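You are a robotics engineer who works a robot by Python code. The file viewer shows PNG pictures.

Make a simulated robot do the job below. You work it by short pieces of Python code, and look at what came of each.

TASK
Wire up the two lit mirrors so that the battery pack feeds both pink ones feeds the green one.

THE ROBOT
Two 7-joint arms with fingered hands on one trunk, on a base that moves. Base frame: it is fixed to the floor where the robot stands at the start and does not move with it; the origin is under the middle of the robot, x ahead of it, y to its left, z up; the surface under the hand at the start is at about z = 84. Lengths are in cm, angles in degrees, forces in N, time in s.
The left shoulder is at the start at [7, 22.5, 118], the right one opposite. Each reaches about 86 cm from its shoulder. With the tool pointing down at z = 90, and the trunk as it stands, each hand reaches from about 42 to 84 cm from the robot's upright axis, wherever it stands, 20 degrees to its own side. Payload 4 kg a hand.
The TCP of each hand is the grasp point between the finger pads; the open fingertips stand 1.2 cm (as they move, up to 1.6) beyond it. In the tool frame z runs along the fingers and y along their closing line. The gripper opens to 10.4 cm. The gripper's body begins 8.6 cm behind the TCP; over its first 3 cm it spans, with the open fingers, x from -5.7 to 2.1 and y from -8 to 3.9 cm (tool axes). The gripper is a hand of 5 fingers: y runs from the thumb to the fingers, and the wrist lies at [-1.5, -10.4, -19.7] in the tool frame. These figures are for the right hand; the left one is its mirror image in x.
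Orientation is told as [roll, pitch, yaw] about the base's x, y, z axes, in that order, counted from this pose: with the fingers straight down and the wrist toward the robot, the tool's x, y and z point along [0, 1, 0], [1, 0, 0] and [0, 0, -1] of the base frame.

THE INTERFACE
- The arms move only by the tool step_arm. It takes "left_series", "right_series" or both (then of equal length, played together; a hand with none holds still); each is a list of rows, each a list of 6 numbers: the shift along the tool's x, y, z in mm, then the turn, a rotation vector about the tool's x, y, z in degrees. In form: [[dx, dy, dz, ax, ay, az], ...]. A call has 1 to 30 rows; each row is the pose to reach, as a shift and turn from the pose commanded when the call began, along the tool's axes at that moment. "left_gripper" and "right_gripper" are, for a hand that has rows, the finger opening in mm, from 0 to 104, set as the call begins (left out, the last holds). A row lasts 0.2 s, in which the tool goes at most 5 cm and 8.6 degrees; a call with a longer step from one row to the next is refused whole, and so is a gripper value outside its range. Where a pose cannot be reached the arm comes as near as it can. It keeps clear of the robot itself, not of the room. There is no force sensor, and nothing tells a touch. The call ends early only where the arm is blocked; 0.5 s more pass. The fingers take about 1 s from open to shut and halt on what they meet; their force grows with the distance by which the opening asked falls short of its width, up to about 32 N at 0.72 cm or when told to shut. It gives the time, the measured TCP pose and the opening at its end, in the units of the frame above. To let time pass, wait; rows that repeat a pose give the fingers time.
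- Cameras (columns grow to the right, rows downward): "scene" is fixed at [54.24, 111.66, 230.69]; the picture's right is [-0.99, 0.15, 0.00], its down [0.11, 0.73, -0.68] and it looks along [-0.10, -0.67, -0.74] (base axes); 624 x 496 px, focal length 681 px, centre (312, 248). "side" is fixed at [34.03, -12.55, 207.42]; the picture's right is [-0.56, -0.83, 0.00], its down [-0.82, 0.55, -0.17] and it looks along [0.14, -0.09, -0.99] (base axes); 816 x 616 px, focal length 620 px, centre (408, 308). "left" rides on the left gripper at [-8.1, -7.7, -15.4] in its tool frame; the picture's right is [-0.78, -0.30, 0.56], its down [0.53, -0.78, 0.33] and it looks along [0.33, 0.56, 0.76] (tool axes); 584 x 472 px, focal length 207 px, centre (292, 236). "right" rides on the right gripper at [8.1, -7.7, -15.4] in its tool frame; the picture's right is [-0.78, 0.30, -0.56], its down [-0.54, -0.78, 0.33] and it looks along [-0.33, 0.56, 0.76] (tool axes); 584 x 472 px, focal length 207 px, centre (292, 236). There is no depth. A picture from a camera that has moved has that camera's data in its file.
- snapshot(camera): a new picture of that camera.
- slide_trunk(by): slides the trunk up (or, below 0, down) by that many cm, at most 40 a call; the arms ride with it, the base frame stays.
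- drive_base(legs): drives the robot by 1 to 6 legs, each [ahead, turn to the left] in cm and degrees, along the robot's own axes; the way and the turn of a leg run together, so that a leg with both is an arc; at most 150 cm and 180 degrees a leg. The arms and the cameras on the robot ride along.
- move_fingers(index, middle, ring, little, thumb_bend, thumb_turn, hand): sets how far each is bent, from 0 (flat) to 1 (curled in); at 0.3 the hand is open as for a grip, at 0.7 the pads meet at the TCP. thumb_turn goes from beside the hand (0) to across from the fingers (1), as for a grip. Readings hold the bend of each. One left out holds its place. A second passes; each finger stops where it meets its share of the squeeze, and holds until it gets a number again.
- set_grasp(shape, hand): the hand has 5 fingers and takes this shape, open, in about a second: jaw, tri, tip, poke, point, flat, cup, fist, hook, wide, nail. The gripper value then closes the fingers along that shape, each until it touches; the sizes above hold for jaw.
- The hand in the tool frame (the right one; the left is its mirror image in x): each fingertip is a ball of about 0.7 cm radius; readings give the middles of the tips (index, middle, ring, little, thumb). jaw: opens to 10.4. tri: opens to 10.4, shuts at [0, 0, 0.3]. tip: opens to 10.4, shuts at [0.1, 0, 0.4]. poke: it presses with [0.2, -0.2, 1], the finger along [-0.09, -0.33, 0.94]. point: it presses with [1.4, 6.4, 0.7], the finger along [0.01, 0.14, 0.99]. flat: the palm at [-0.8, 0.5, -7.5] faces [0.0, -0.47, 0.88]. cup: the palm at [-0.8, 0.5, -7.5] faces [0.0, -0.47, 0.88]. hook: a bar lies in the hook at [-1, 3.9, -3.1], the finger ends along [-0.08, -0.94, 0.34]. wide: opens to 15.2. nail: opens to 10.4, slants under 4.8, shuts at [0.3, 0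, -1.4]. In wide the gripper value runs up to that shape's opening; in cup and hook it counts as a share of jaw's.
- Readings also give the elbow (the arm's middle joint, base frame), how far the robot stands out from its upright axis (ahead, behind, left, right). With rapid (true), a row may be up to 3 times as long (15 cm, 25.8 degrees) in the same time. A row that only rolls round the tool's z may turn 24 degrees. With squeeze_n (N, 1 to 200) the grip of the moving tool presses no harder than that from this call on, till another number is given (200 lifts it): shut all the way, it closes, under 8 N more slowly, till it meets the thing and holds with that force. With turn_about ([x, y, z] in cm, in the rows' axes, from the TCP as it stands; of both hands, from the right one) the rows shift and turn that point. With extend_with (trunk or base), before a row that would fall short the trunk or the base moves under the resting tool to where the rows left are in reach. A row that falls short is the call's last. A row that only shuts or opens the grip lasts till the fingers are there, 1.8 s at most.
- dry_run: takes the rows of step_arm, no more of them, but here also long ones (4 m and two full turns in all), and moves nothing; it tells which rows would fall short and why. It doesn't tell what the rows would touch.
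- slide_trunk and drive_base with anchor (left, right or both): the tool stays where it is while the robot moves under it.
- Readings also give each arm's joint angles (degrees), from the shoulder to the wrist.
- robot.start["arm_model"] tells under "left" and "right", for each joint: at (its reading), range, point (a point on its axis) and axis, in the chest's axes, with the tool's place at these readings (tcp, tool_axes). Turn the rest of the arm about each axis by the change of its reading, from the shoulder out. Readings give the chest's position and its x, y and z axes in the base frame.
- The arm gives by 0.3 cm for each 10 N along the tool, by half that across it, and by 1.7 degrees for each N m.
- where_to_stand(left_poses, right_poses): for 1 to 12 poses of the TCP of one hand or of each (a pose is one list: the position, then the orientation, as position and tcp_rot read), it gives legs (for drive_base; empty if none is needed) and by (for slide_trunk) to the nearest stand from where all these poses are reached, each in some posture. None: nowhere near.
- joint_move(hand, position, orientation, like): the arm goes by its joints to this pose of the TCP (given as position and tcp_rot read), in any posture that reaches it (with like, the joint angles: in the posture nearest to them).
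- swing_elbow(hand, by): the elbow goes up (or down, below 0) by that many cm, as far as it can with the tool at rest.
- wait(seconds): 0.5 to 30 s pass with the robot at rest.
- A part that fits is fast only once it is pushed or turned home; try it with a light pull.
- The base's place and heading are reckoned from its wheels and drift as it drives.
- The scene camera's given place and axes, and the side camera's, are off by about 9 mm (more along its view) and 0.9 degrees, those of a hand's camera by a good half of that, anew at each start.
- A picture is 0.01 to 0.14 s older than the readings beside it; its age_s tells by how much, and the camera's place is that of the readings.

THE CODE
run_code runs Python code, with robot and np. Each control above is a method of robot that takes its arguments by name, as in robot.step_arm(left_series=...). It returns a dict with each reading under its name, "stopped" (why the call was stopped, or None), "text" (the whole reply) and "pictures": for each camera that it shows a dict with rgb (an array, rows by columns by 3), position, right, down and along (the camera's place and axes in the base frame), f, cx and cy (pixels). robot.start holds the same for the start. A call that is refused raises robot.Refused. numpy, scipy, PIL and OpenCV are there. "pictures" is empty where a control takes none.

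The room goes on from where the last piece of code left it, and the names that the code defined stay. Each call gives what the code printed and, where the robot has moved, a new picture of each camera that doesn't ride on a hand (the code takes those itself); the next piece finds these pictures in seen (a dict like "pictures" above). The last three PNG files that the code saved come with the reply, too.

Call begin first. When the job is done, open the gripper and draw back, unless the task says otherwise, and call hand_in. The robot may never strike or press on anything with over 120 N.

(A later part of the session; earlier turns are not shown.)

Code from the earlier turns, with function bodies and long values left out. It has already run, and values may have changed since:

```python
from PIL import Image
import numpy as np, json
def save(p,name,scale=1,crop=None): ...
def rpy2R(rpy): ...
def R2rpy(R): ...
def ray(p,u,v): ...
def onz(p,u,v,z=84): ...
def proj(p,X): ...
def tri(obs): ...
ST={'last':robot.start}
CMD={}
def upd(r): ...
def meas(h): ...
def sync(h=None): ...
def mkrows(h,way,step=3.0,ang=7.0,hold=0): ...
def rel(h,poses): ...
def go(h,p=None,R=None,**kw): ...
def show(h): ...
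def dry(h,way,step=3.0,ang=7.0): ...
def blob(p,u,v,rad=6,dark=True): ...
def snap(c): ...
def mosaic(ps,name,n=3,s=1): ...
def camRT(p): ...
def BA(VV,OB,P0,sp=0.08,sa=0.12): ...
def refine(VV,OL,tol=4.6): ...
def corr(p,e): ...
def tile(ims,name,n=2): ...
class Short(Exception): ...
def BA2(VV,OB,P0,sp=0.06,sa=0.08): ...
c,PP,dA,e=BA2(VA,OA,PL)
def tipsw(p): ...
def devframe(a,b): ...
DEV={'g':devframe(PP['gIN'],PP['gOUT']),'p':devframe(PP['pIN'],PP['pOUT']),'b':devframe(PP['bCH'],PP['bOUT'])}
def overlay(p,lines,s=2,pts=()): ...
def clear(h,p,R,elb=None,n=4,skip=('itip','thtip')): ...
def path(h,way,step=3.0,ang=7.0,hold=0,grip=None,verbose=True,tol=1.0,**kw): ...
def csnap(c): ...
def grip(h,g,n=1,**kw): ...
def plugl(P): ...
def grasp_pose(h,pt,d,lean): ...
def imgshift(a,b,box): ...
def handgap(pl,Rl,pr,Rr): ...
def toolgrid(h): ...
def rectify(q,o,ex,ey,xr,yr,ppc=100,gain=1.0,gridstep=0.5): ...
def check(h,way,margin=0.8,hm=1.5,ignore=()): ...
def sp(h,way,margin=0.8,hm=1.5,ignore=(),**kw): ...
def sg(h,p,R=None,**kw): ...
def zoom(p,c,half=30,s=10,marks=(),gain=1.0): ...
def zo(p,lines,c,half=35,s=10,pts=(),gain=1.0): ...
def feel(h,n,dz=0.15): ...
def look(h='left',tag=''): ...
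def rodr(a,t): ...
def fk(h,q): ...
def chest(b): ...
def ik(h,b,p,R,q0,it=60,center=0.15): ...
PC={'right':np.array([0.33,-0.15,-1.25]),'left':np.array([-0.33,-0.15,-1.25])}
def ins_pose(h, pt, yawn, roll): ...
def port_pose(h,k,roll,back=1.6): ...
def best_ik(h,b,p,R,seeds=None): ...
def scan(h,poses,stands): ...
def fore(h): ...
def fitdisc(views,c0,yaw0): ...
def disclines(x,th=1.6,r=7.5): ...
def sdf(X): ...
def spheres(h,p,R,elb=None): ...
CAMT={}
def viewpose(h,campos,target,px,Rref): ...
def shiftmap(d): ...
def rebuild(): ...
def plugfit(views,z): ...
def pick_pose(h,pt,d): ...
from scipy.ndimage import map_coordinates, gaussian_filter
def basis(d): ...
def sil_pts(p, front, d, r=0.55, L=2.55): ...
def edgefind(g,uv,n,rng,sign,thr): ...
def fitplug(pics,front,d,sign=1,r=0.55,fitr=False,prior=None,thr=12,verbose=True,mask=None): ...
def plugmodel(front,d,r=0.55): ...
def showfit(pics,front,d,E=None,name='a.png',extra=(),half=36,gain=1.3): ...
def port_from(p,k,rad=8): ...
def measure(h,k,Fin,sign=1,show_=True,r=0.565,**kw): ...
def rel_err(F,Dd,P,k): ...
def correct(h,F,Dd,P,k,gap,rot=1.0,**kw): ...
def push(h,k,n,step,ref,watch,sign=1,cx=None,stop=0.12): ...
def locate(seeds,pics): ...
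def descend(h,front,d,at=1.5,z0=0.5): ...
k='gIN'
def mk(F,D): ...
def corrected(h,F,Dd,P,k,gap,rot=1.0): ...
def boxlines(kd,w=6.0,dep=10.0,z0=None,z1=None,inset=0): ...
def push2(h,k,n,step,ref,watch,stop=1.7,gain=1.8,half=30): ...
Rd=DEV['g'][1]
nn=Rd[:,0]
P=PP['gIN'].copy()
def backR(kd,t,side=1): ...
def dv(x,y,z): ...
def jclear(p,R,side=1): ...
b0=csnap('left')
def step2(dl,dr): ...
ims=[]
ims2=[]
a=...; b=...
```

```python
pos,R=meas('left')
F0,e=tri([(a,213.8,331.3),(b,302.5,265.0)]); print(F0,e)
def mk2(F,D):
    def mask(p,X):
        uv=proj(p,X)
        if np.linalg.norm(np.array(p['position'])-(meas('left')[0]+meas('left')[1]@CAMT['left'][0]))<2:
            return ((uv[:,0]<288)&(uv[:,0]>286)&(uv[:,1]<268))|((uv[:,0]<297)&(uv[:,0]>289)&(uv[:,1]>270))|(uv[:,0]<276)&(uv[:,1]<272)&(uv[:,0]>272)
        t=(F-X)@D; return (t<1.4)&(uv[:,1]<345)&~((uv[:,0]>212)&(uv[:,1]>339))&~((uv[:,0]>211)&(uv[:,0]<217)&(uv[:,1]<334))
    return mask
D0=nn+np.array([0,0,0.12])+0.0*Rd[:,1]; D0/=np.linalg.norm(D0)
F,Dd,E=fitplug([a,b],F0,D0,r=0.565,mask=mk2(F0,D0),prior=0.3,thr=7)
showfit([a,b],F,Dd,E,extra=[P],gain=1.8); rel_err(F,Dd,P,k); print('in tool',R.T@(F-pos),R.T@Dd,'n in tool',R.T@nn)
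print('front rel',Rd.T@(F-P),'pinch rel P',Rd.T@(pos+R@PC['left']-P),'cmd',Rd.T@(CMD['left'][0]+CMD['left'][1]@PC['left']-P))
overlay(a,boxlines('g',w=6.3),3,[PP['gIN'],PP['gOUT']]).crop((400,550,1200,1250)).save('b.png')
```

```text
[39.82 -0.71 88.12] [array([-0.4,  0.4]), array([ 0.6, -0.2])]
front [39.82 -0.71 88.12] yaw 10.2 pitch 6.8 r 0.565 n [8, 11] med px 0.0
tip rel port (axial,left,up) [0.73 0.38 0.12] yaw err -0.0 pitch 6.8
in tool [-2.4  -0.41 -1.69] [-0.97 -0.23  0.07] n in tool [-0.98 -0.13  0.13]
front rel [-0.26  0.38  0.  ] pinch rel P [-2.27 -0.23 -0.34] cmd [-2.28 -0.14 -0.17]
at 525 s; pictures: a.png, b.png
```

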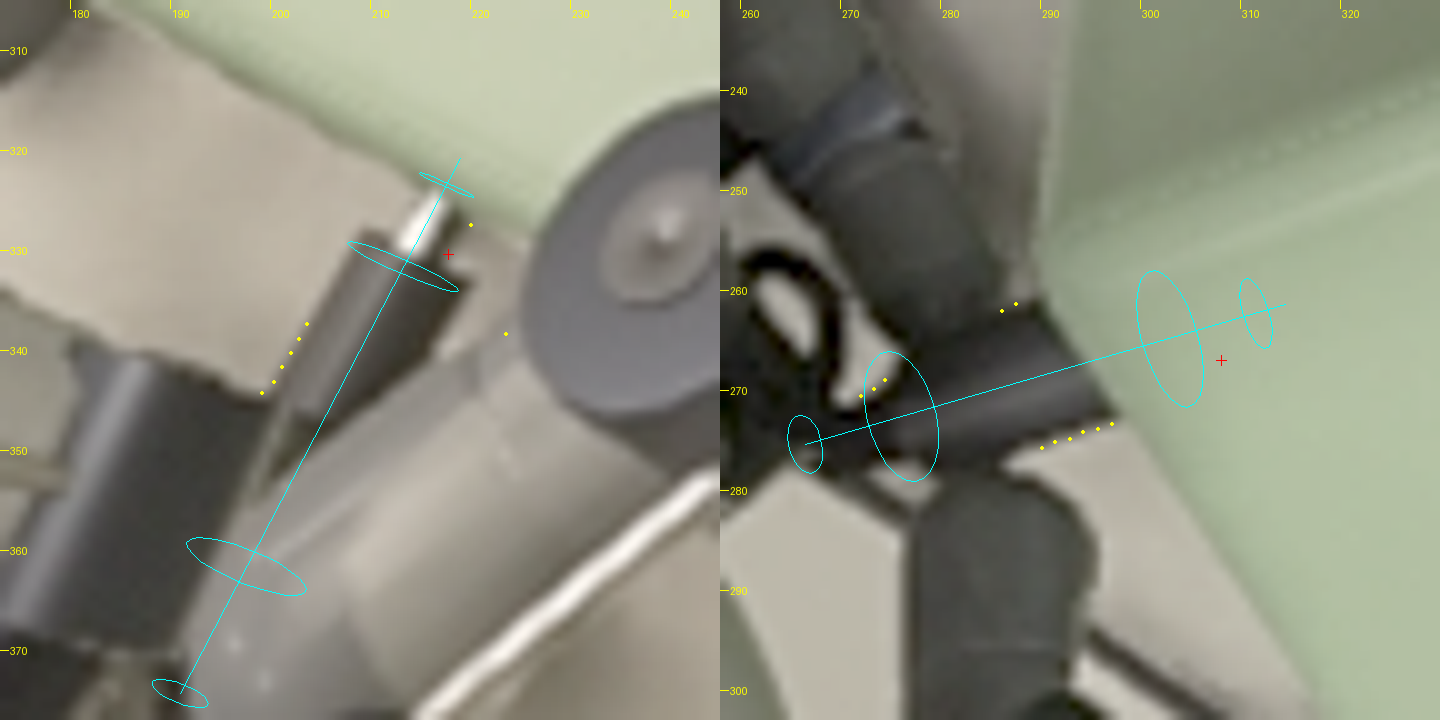

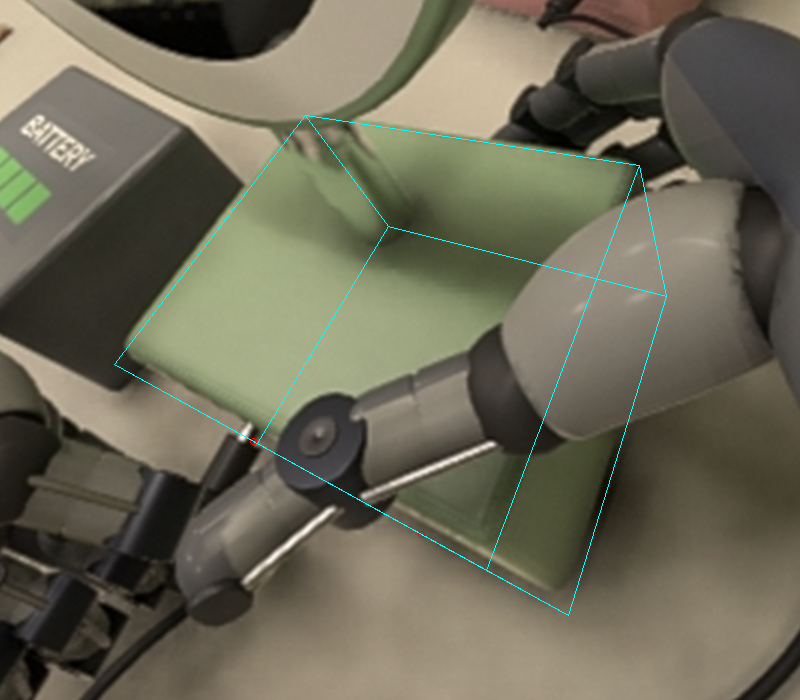

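```python
s0=robot.start['pictures']['side']; s=snap('side')
z0=zoom(s0,(325,392),55,7,gain=1.3); z1=zoom(s,(325,392),55,7,gain=1.3)
tile([z0,z1,Image.blend(z0,z1,0.5)],'a.png',3)
```

```text
at 525 s; pictures: none, as the robot has not moved
```

View /tmp/a.png

```text
The path /tmp/a.png does not exist. Please provide a valid path.
```

```python
import os; print(os.getcwd())
tile([z0,z1],'c.png',2); print(z0.size)
```

```text
/workdir/runs/start0
(770, 770)
at 525 s; pictures: c.png
```

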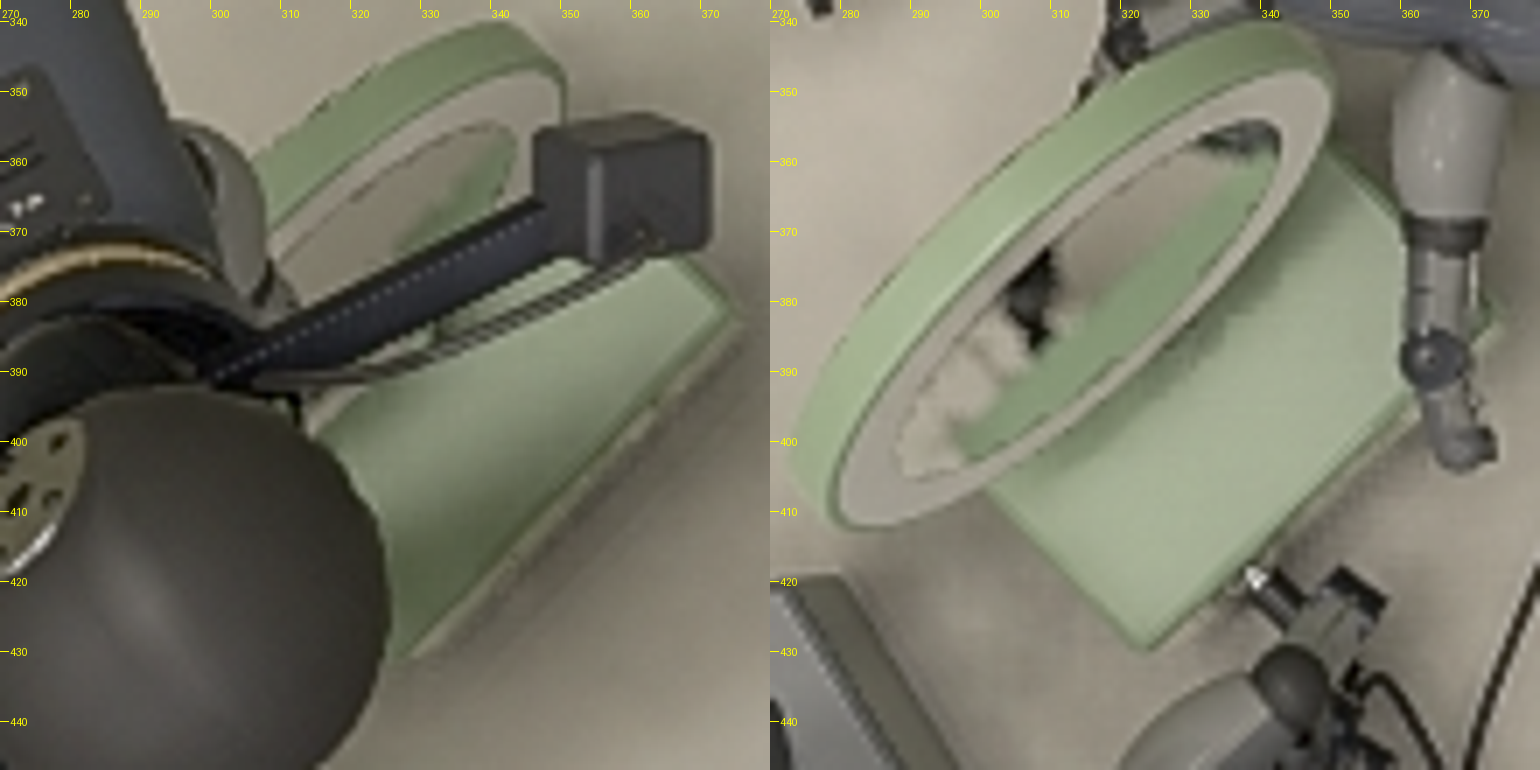

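```python
PP['gIN']=PP['gIN']+0.25*nn+0.22*Rd[:,1]; PP['gOUT']=PP['gOUT']+0.14*nn+0.22*Rd[:,1]; rebuild(); Rd=DEV['g'][1]; nn=Rd[:,0]; P=PP['gIN'].copy(); print(np.degrees(np.arctan2(nn[1],nn[0])))
def edgeline(p,A,B,sign=1,rng=2,thr=5):
    # dark->bright to the left-hand normal (image coords) times sign
    g=gaussian_filter(p['rgb'].astype(float).mean(2),0.4); A=np.array(A,float);B=np.array(B,float)
    for it in range(2):
        t=(B-A)/np.linalg.norm(B-A); n=np.array([t[1],-t[0]]); uv=A+np.linspace(0,1,14)[:,None]*(B-A)
        e=edgefind(g,uv,np.tile(n,(14,1)),rng if it==0 else 1.2,sign,thr); ok=~np.isnan(e); s=np.linspace(0,1,14)
        c=np.polyfit(s[ok],e[ok],1); A,B=A+n*c[1],B+n*(c[0]+c[1])
    m=np.cross(ray(p,*A)[1],ray(p,*B)[1]); return m/np.linalg.norm(m),A,B,np.std(e[ok]-np.polyval(c,s[ok]))
def dirfit(L,k):
    M=np.array([l[0]*np.linalg.norm(l[1]-l[2])**1.5 for l in L]); d=np.linalg.svd(M)[2][-1]; Rd=DEV[k[0]][1]; d*=np.sign(d@Rd[:,0]); dd=Rd.T@d
    print('yaw err',np.degrees(np.arctan2(dd[1],dd[0])).round(1),'pitch',np.degrees(np.arcsin(dd[2])).round(1),[(l[1].round(1),l[2].round(1),round(l[3],2)) for l in L]); return d
dirfit([edgeline(a,(200.3,343.5),(208.2,329.8),1),edgeline(b,(287,276.8),(296.5,273.5),-1)],k)
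go('left',CMD['left'][0]+Rd@np.array([0,0.25,0]),hold=1)
grip('left',0,squeeze_n=4); grip('left',0,n=2); grip('left',0,squeeze_n=12)
ims=[];ims2=[]; a,b=step2(0,0)
tile([zoom(a,(208,338),20,18,gain=1.6),zoom(b,(285,270),20,18,gain=1.6)],'a.png')
```

```text
9.161828513981483
yaw err 1.7 pitch 3.2 [(array([200.2, 343.5]), array([208.1, 329.8]), np.float64(0.04)), (array([287. , 276.8]), array([296.5, 273.6]), np.float64(0.07))]
left p [37.87 -2.48 87.2 ] rpy [5.7, 59.5, 115.3] err [-0.01 -0.08 -0.  ] 0.2 open 1.22 elb [8.12, 27.12, 106.56] q [50.0, 24.8, -60.3, 78.0, 67.1, -73.1, 148.4] t 526.0
0 open 0.89 idx [-0.43, 1.11, -1.43] th [-0.3, -1.24, -1.57] mid [0.78, -0.42, -5.3] [0.74, 0.97, 0.98, 0.99, 0.5, 1.0]
0 open 0.93 idx [-0.43, 1.11, -1.43] th [-0.18, -1.21, -1.65] mid [0.83, -0.39, -5.38] [0.74, 0.98, 1.0, 1.0, 0.5, 1.0]
0 open 0.8 idx [-0.4, 0.99, -1.48] th [-0.28, -1.13, -1.57] mid [0.85, -0.2, -5.86] [0.75, 1.0, 1.0, 1.0, 0.5, 1.0]
cmd -2.69 Llag [-0.12 -0.   -0.03] Rlag [ 0.08  0.14 -0.09] 0.77 [-0.49, 0.98, -1.29] [-0.28, -1.13, -1.57] box in left [18.19 -2.06]
at 530 s; pictures: scene, side, a.png
```

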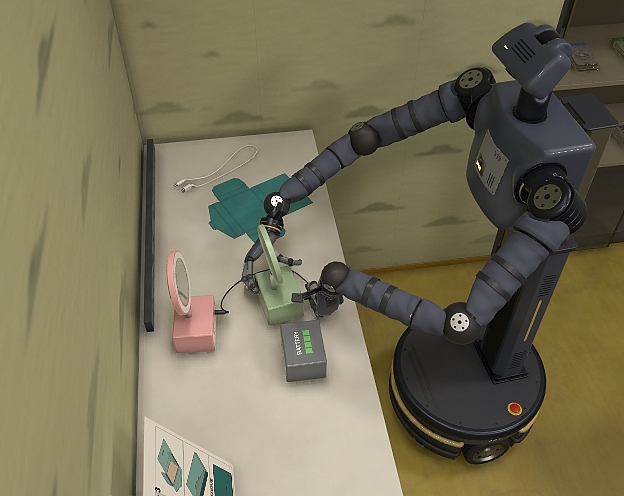

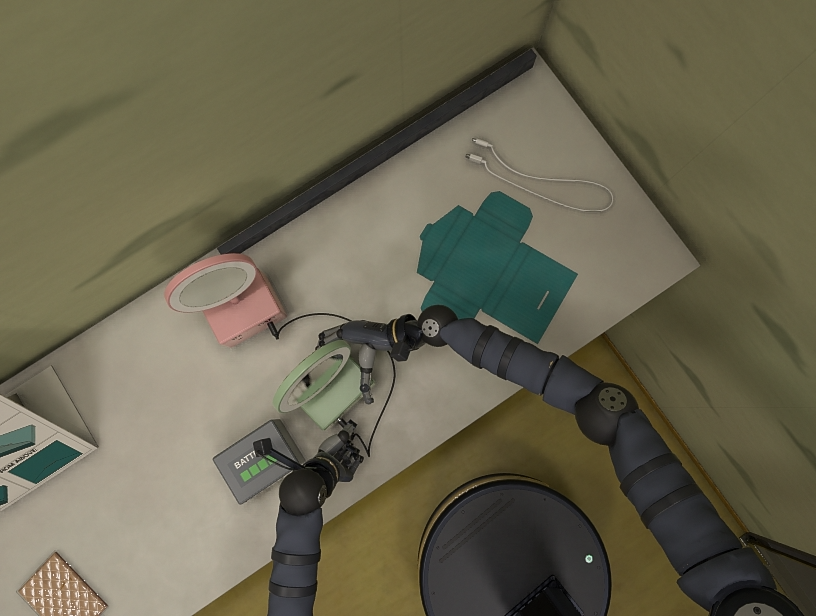

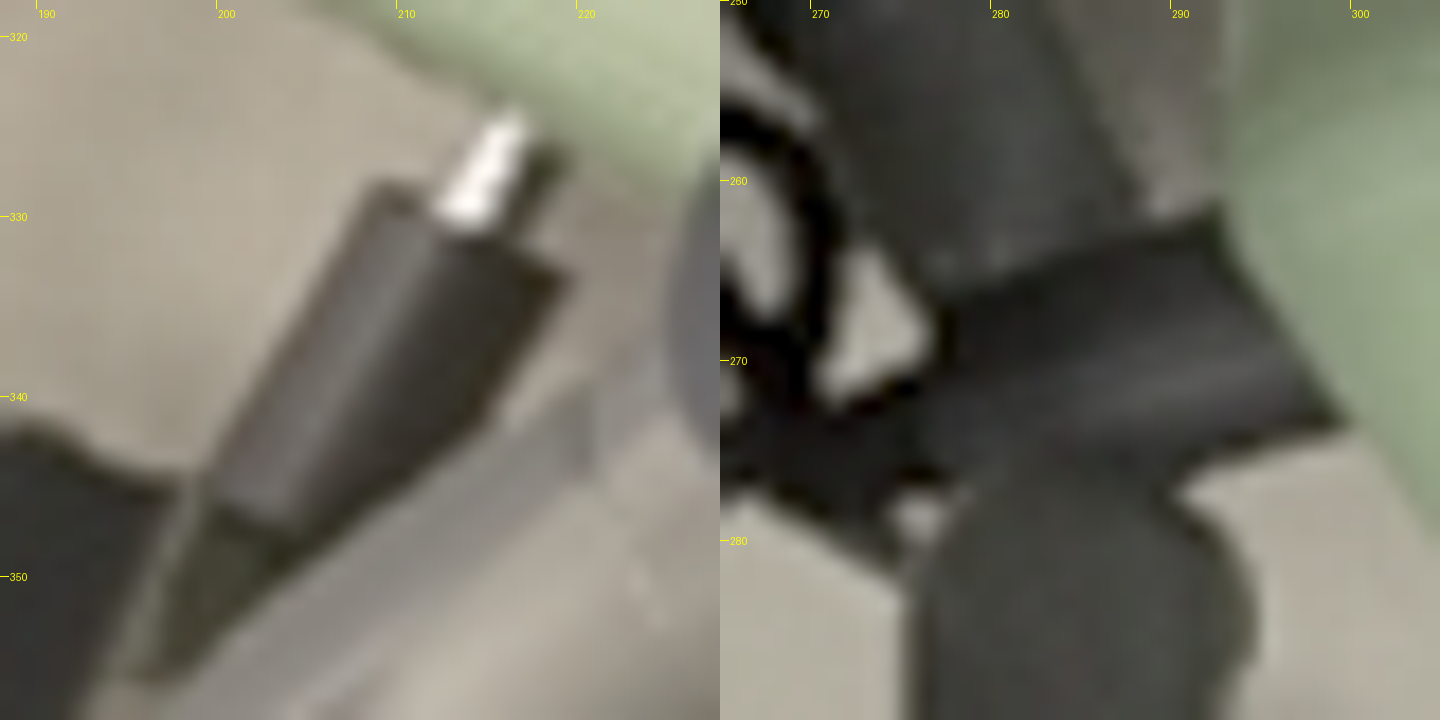

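```python
dirfit([edgeline(a,(200.3,343.5),(208.0,329.8),1),edgeline(b,(291,276.5),(298.5,273.9),-1)],k)
ims=[];ims2=[]
a,b=step2(0.2,0.05); a,b=step2(0.2,0.05); a,b=step2(0.18,0.05); a,b=step2(0.18,0.05)
tile(ims+ims2,'a.png',4)
```

```text
yaw err -0.2 pitch 3.8 [(array([199.8, 343.2]), array([207.8, 329.7]), np.float64(0.05)), (array([291.1, 276.7]), array([298.7, 274.5]), np.float64(0.08))]
cmd -2.49 Llag [-0.19 -0.18 -0.17] Rlag [ 0.25  0.06 -0.11] 0.77 [-0.49, 0.98, -1.29] [-0.17, -1.05, -1.59] box in left [16.41 -1.88]
cmd -2.29 Llag [-0.29 -0.14 -0.07] Rlag [ 0.4  -0.17 -0.12] 0.76 [-0.49, 0.98, -1.29] [-0.17, -1.05, -1.59] box in left [14.23 -2.22]
cmd -2.11 Llag [-0.43 -0.2  -0.05] Rlag [0.07 0.12 0.1 ] 0.78 [-0.49, 0.98, -1.29] [-0.4, -1.09, -1.55] box in left [12.9  -3.21]
cmd -1.93 Llag [-0.46 -0.13 -0.14] Rlag [ 0.31 -0.19 -0.17] 0.78 [-0.49, 0.98, -1.29] [-0.1, -1.19, -1.57] box in left [ 9.86 -2.06]
at 536 s; pictures: scene, side, a.png
```

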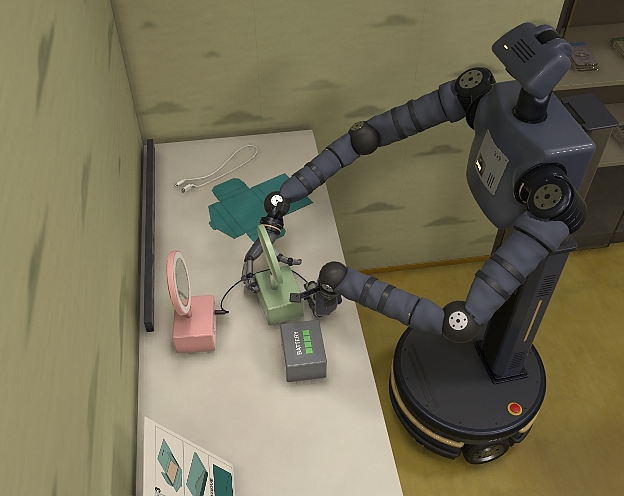

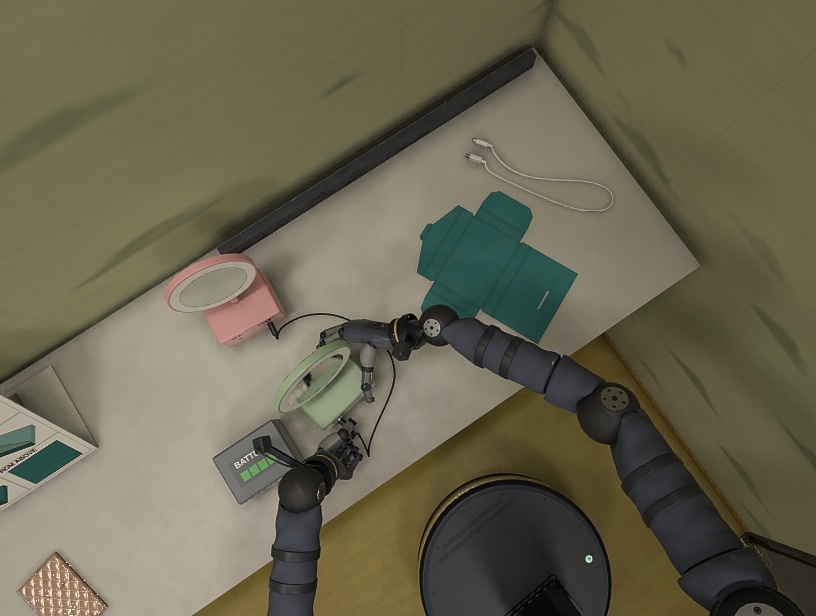

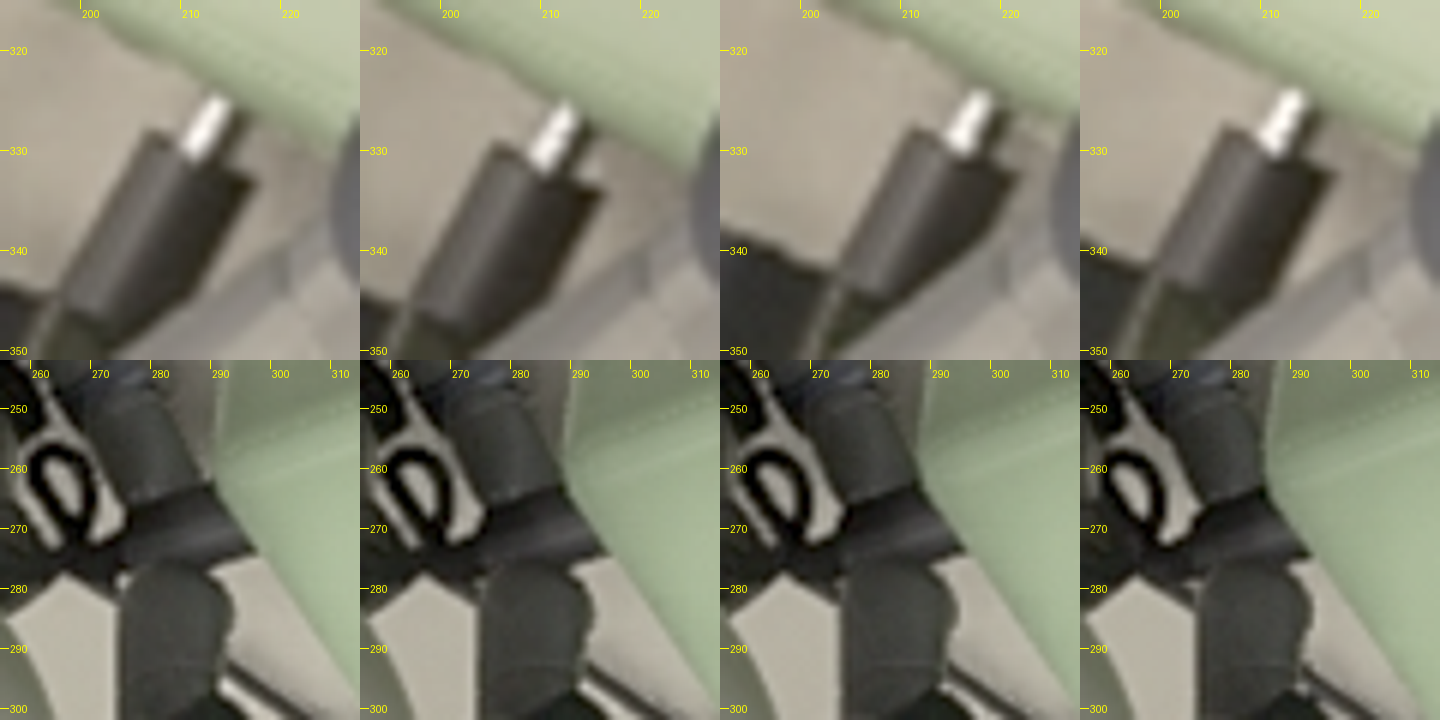

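```python
def trackdir(a,b):
    g=a['rgb'].astype(float).mean(2)
    # find the glint of the pin to place the edge segment
    w=g[315:340,200:228]; m=w>225; ys,xs=np.nonzero(m); 
    if len(ys):
        j=ys>=ys.max()-1; c=np.array([xs[j].mean()+200.5,ys.max()+316.0])
    else: c=np.array([213.,331.])
    L1=edgeline(a,c+[-11.3,9.0],c+[-5.8,-0.6],1,rng=2.5); L2=edgeline(a,c+[2.0,9.0],c+[5.2,3.2],-1,rng=2.5) if False else None
    return L1,c
def nudge(dx,dy,dz,dr=0):
    if dr: go('right',CMD['right'][0]-dr*nn,hold=0,verbose=False)
    go('left',CMD['left'][0]+Rd@np.array([dx,dy,dz]),hold=1,verbose=False); a=csnap('right'); b=csnap('left')
    print('cmd',(Rd.T@(CMD['left'][0]-P)).round(2),'Llag',Rd.T@(meas('left')[0]-CMD['left'][0]),'Rlag',Rd.T@(meas('right')[0]-CMD['right'][0]),ST['last']['left_opening'],b['tips'][0],b['tips'][4])
    ims.append(zoom(a,(210,333),18,10,gain=1.6)); ims2.append(zoom(b,(285,272),20,9,gain=1.6)); return a,b
ims=[];ims2=[]
a,b=nudge(-0.25,-0.05,0); L1,c=trackdir(a,b); print(c, L1[1:])
a,b=nudge(0,-0.05,0.15); L1,c=trackdir(a,b); print(c, L1[1:])
a,b=nudge(0,0,0.15); L1,c=trackdir(a,b); print(c, L1[1:])
tile(ims+ims2,'a.png',3)
```

```text
cmd [-2.18 -1.25 -0.92] Llag [-0.24 -0.08 -0.15] Rlag [0.4  0.16 0.09] 0.78 [-0.49, 0.98, -1.29] [-0.1, -1.19, -1.57]
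[214.5 331. ] (array([203.2, 340. ]), array([208.42, 330.24]), np.float64(0.04064692686935422))
cmd [-2.18 -1.3  -0.77] Llag [-0.26 -0.17 -0.21] Rlag [0.35 0.16 0.2 ] 0.75 [-0.49, 0.98, -1.29] [-0.26, -1.08, -1.62]
[216.5 331. ] (array([204.96, 339.86]), array([210.4 , 330.23]), np.float64(0.03765022205548003))
cmd [-2.18 -1.3  -0.62] Llag [-0.29 -0.1  -0.41] Rlag [ 0.18 -0.08 -0.14] 0.76 [-0.49, 0.98, -1.29] [-0.26, -1.08, -1.62]
[212.5 330. ] (array([200.72, 338.72]), array([206.31, 329.18]), np.float64(0.045097986164408264))
at 539 s; pictures: scene, side, a.png
```

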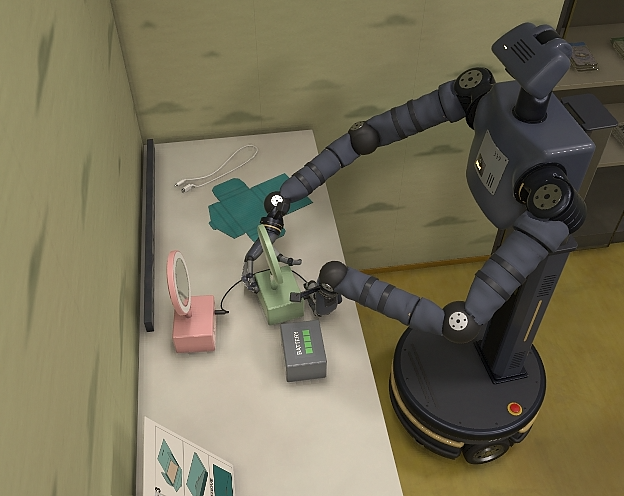

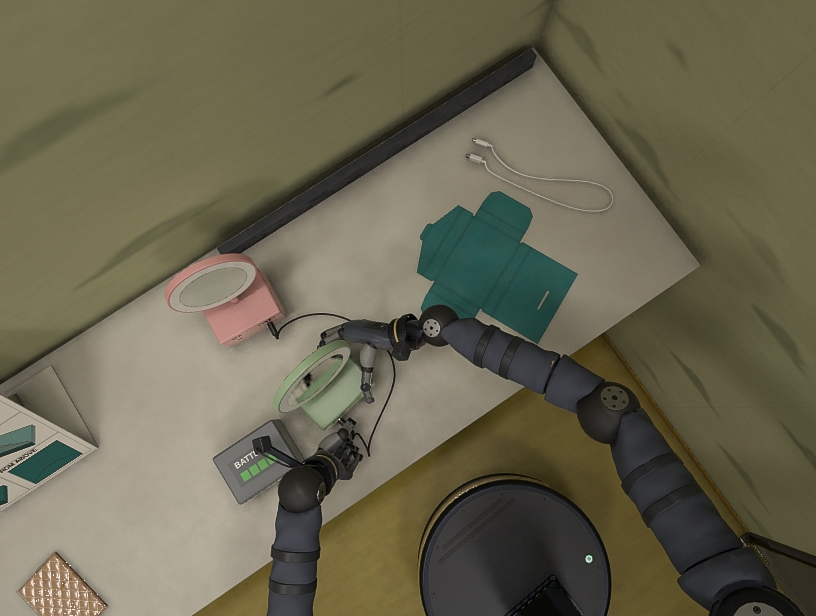

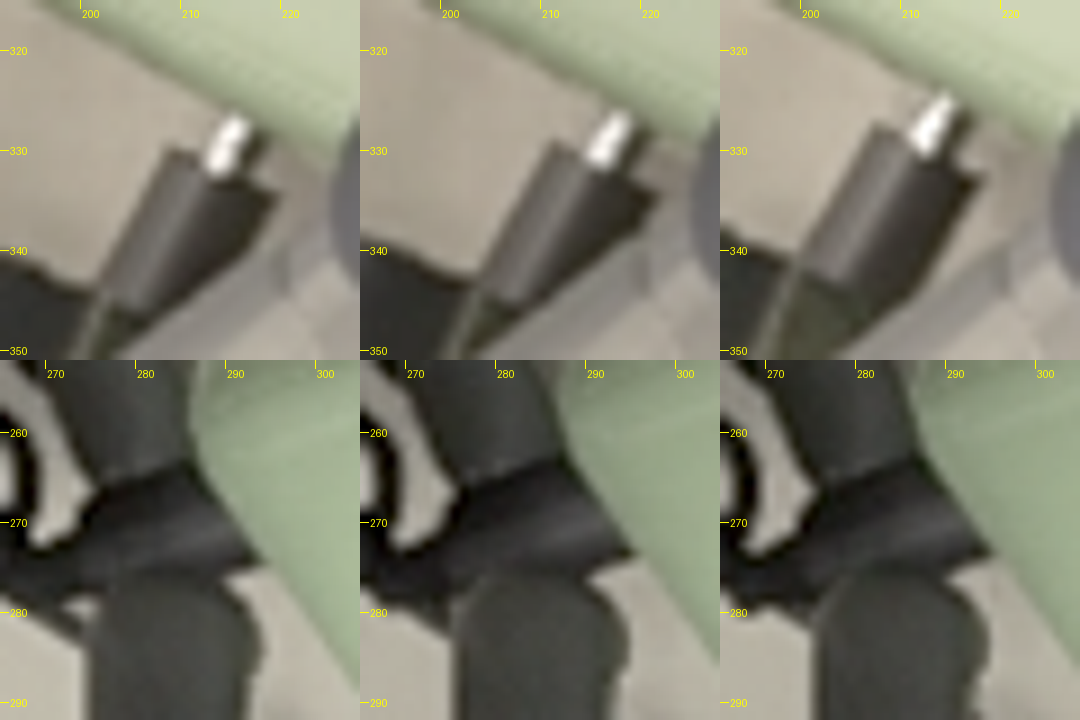

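```python
ims=[];ims2=[]
a,b=nudge(-0.25,-0.03,-0.3)
grip('left',11,n=2); a,b=nudge(-0.2,0,0); bz=b
grip('left',0,squeeze_n=5); grip('left',0,squeeze_n=12); a,b=nudge(0,0,0); print('shift',imgshift(bz,b,(450,120,520,200)),imgshift(bz,b,(283,215,310,270)))
grip('left',0,squeeze_n=22); a,b=nudge(0,0,0); print('shift',imgshift(bz,b,(450,120,520,200)),imgshift(bz,b,(283,215,310,270)))
tile(ims+ims2,'a.png',4)
```

```text
cmd [-2.43 -1.33 -0.92] Llag [-0.04 -0.04 -0.1 ] Rlag [ 0.41 -0.19 -0.18] 0.76 [-0.49, 0.98, -1.29] [-0.26, -1.08, -1.62]
11 open 0.92 idx [-0.35, 1.14, -1.44] th [-0.24, -1.29, -1.58] mid [0.85, -0.2, -5.86] [0.74, 1.0, 1.0, 1.0, 0.5, 1.0]
cmd [-2.63 -1.33 -0.92] Llag [ 0.03  0.12 -0.28] Rlag [ 0.37 -0.11 -0.12] 1.01 [-0.56, 1.19, -1.3] [-0.39, -1.26, -1.62]
0 open 0.88 idx [-0.34, 1.07, -1.39] th [-0.2, -1.21, -1.63] mid [0.96, -0.41, -5.33] [0.74, 0.97, 0.98, 0.99, 0.5, 1.0]
0 open 0.74 idx [-0.52, 1.0, -1.35] th [-0.32, -1.08, -1.61] mid [0.96, -0.19, -5.83] [0.75, 1.0, 1.0, 1.0, 0.5, 1.0]
cmd [-2.63 -1.33 -0.92] Llag [-0.    0.1  -0.26] Rlag [ 0.39 -0.05  0.04] 0.71 [-0.44, 1.0, -1.36] [-0.32, -1.08, -1.61]
shift [ 0.39 -0.8 ] [ 0.16 -0.28]
0 open 0.66 idx [-0.52, 0.91, -1.4] th [-0.28, -0.98, -1.61] mid [0.96, -0.19, -5.83] [0.75, 1.0, 1.0, 1.0, 0.5, 1.0]
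cmd [-2.63 -1.33 -0.92] Llag [-0.05 -0.09 -0.23] Rlag [ 0.42  0.16 -0.14] 0.62 [-0.52, 0.91, -1.4] [-0.28, -0.98, -1.61]
shift [ 0.76 -0.62] [-0.08 -0.35]
at 546 s; pictures: scene, side, a.png
```

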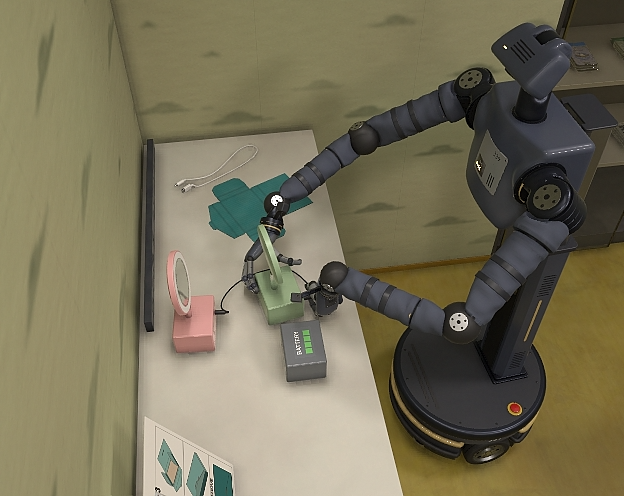

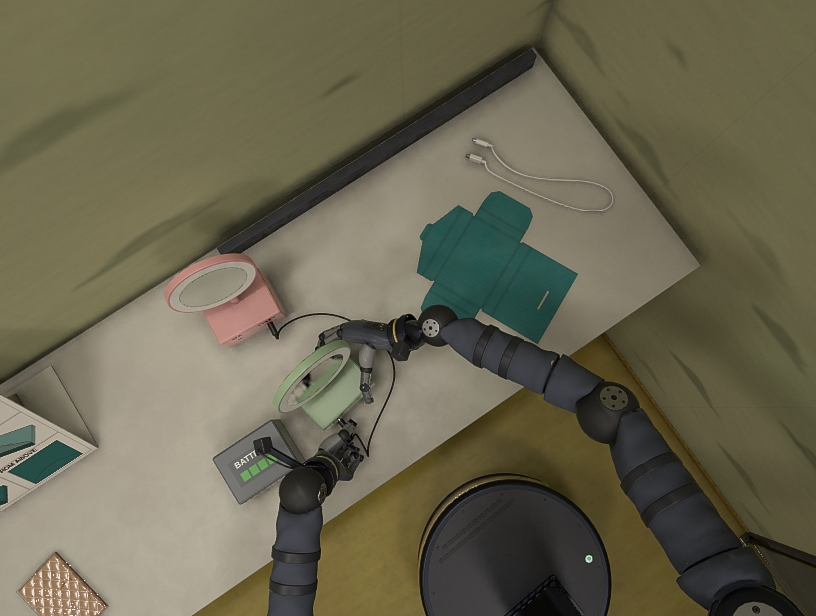

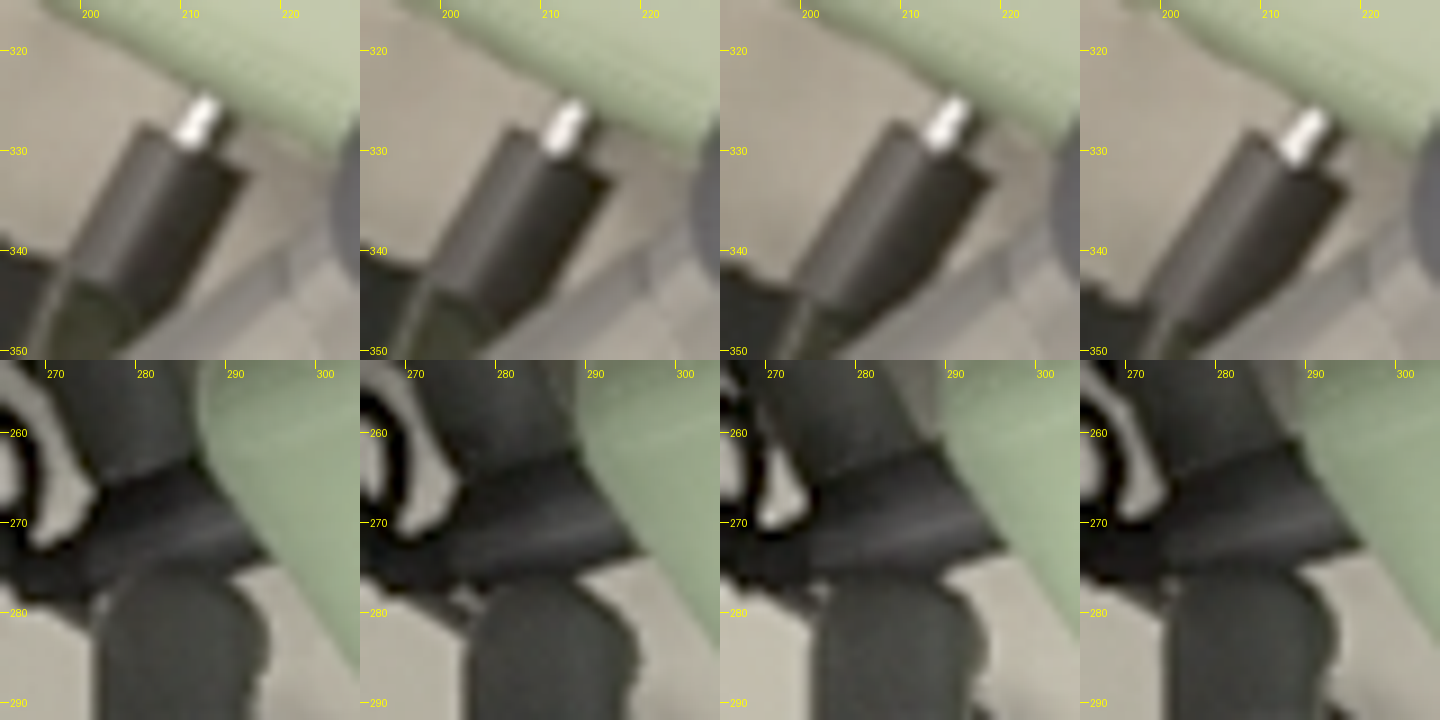

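```python
def dirnow(a,b,bl=((290,274.8),(295.5,273.0))):
    L1,c=trackdir(a,b); 
    L2=edgeline(b,bl[0],bl[1],-1)
    for p,L in ((a,L1),(b,L2)):
        print('  side-angle',np.degrees(np.arcsin(L[0]@nn)).round(1),'plane normal (dev)',(Rd.T@L[0]).round(2))
    return dirfit([L1,L2],k)
d=dirnow(a,b)
tile([zoom(a,(208,338),20,18,gain=1.6),zoom(b,(285,270),20,18,gain=2.2)],'a.png')
```

```text
side-angle -0.6 plane normal (dev) [-0.01 -0.74 -0.67]
  side-angle -4.7 plane normal (dev) [-0.08 -0.76  0.64]
yaw err -3.6 pitch 3.0 [(array([201.6, 338.7]), array([207.7, 329.4]), np.float64(0.03)), (array([290.1, 275. ]), array([295.7, 273.6]), np.float64(0.11))]
at 546 s; pictures: a.png
```

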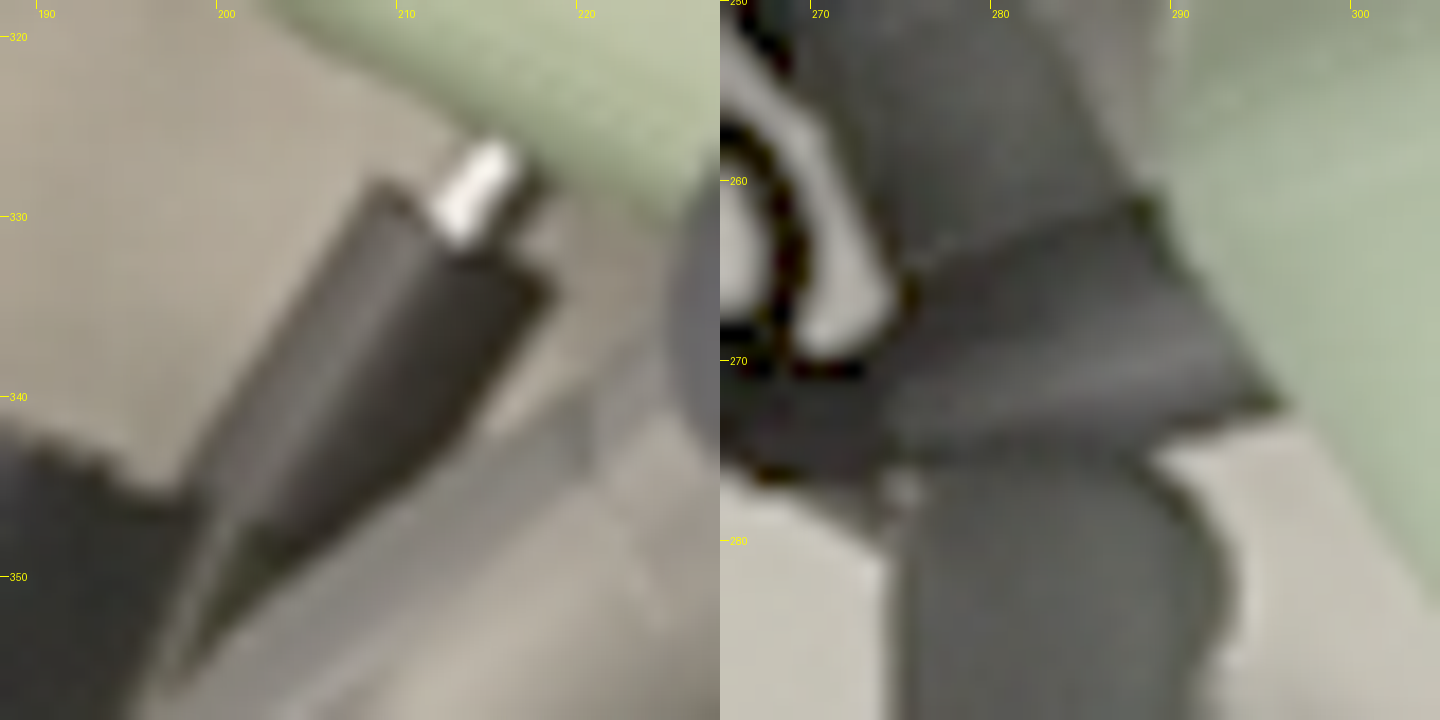

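```python
ims=[];ims2=[]
a,b=nudge(0.1,-0.16,0.14); 
try: dirnow(a,b)
except Exception as e: print(e)
a,b=nudge(0.25,0,0,0.03); a,b=nudge(0.2,0,0,0.05); a,b=nudge(0.2,0,0,0.05)
tile(ims+ims2,'a.png',4)
```

```text
cmd [-2.53 -1.49 -0.78] Llag [-0.06 -0.1  -0.26] Rlag [0.33 0.14 0.12] 0.61 [-0.4, 0.87, -1.39] [-0.28, -1.01, -1.64]
  side-angle -0.8 plane normal (dev) [-0.01 -0.74 -0.67]
  side-angle -1.6 plane normal (dev) [-0.03 -0.78  0.62]
yaw err -1.6 pitch 0.6 [(array([201.6, 339.9]), array([207.7, 330.7]), np.float64(0.03)), (array([289.8, 274.1]), array([295.3, 272.4]), np.float64(0.09))]
cmd [-2.28 -1.49 -0.78] Llag [-0.28 -0.15 -0.16] Rlag [ 0.45 -0.02 -0.05] 0.63 [-0.45, 1.0, -1.45] [-0.2, -0.8, -1.72]
cmd [-2.08 -1.49 -0.78] Llag [-0.34 -0.14 -0.05] Rlag [ 0.34  0.1  -0.05] 0.62 [-0.45, 1.0, -1.45] [-0.2, -0.8, -1.72]
cmd [-1.88 -1.49 -0.78] Llag [-0.36 -0.17 -0.22] Rlag [0.35 0.13 0.07] 0.57 [-0.56, 0.98, -1.37] [-0.09, -0.78, -1.82]
at 552 s; pictures: scene, side, a.png
```

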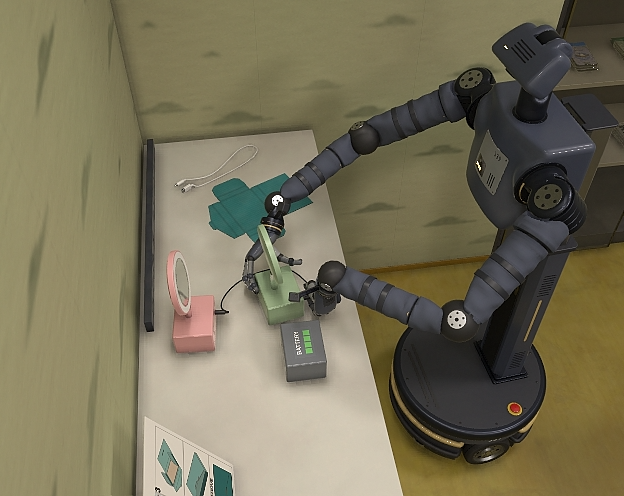

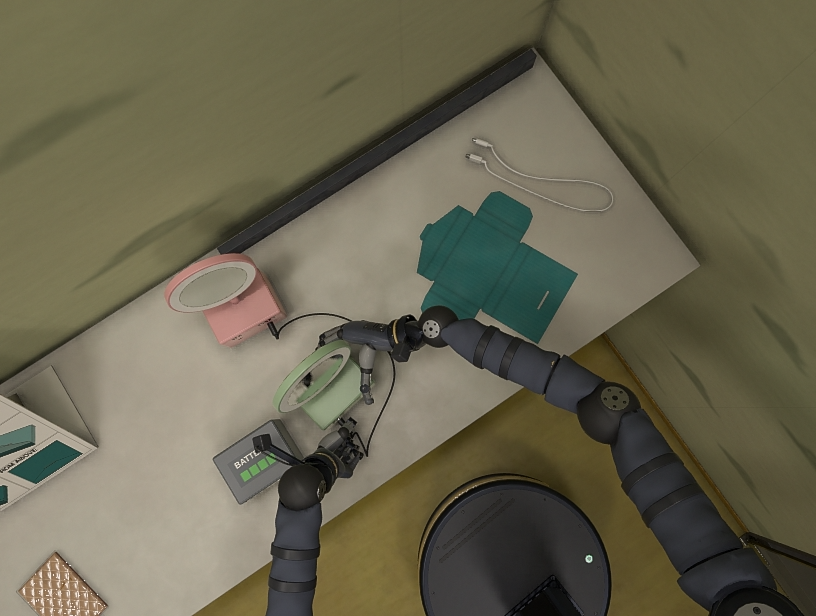

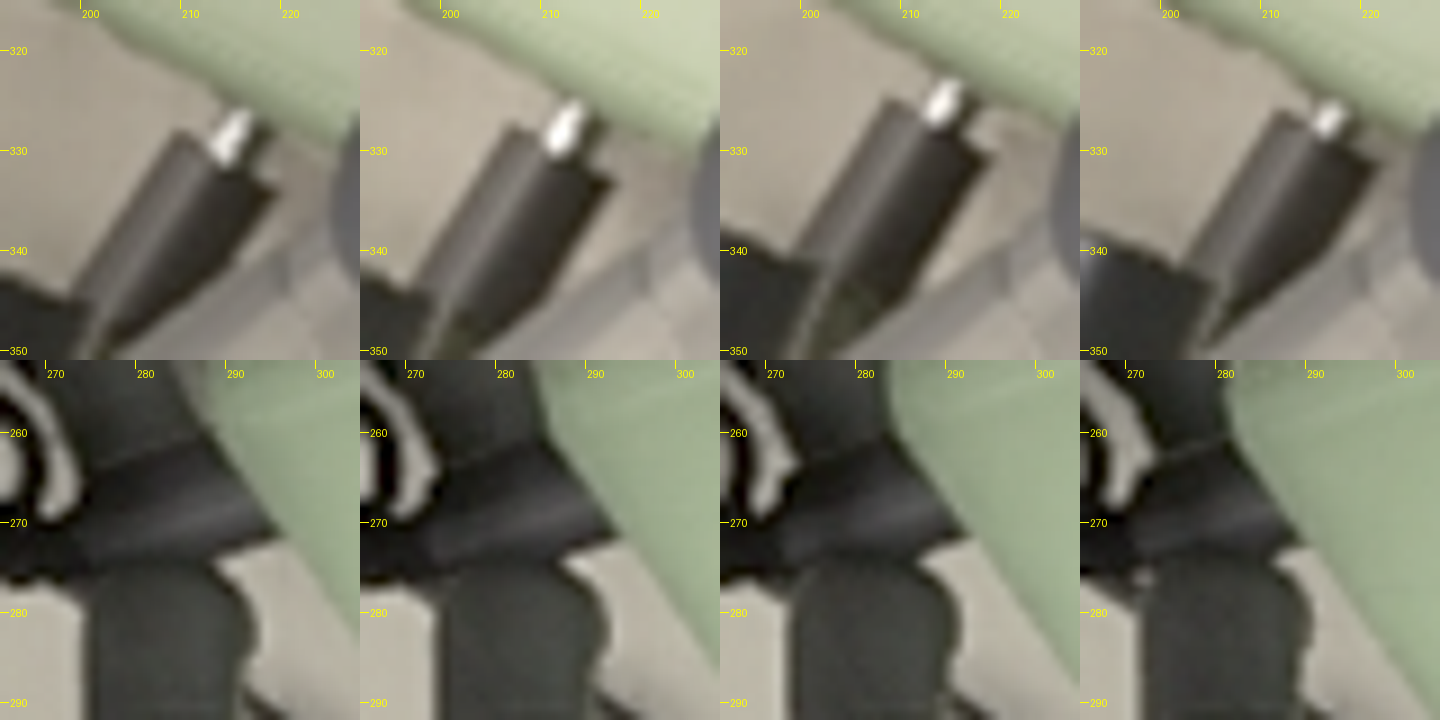

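```python
ims=[];ims2=[]
a,b=nudge(0.18,0,0,0.0); a,b=nudge(0.16,0,0,0.03); a,b=nudge(0.15,0,0,0.03)
tile(ims+ims2,'a.png',3)
```

```text
cmd [-1.7  -1.49 -0.78] Llag [-0.35 -0.43 -0.17] Rlag [ 0.24 -0.02 -0.03] 0.03 [-0.33, 0.35, -1.32] [-0.16, -0.39, -1.68]
cmd [-1.54 -1.49 -0.78] Llag [-0.29 -0.35 -0.18] Rlag [0.24 0.27 0.05] 0.03 [-0.5, 0.32, -1.29] [-0.2, -0.41, -1.5]
cmd [-1.39 -1.49 -0.78] Llag [-0.19 -0.47 -0.1 ] Rlag [ 0.42 -0.17 -0.32] 0.03 [-0.48, 0.25, -1.36] [-0.2, -0.41, -1.5]
at 556 s; pictures: scene, side, a.png
```

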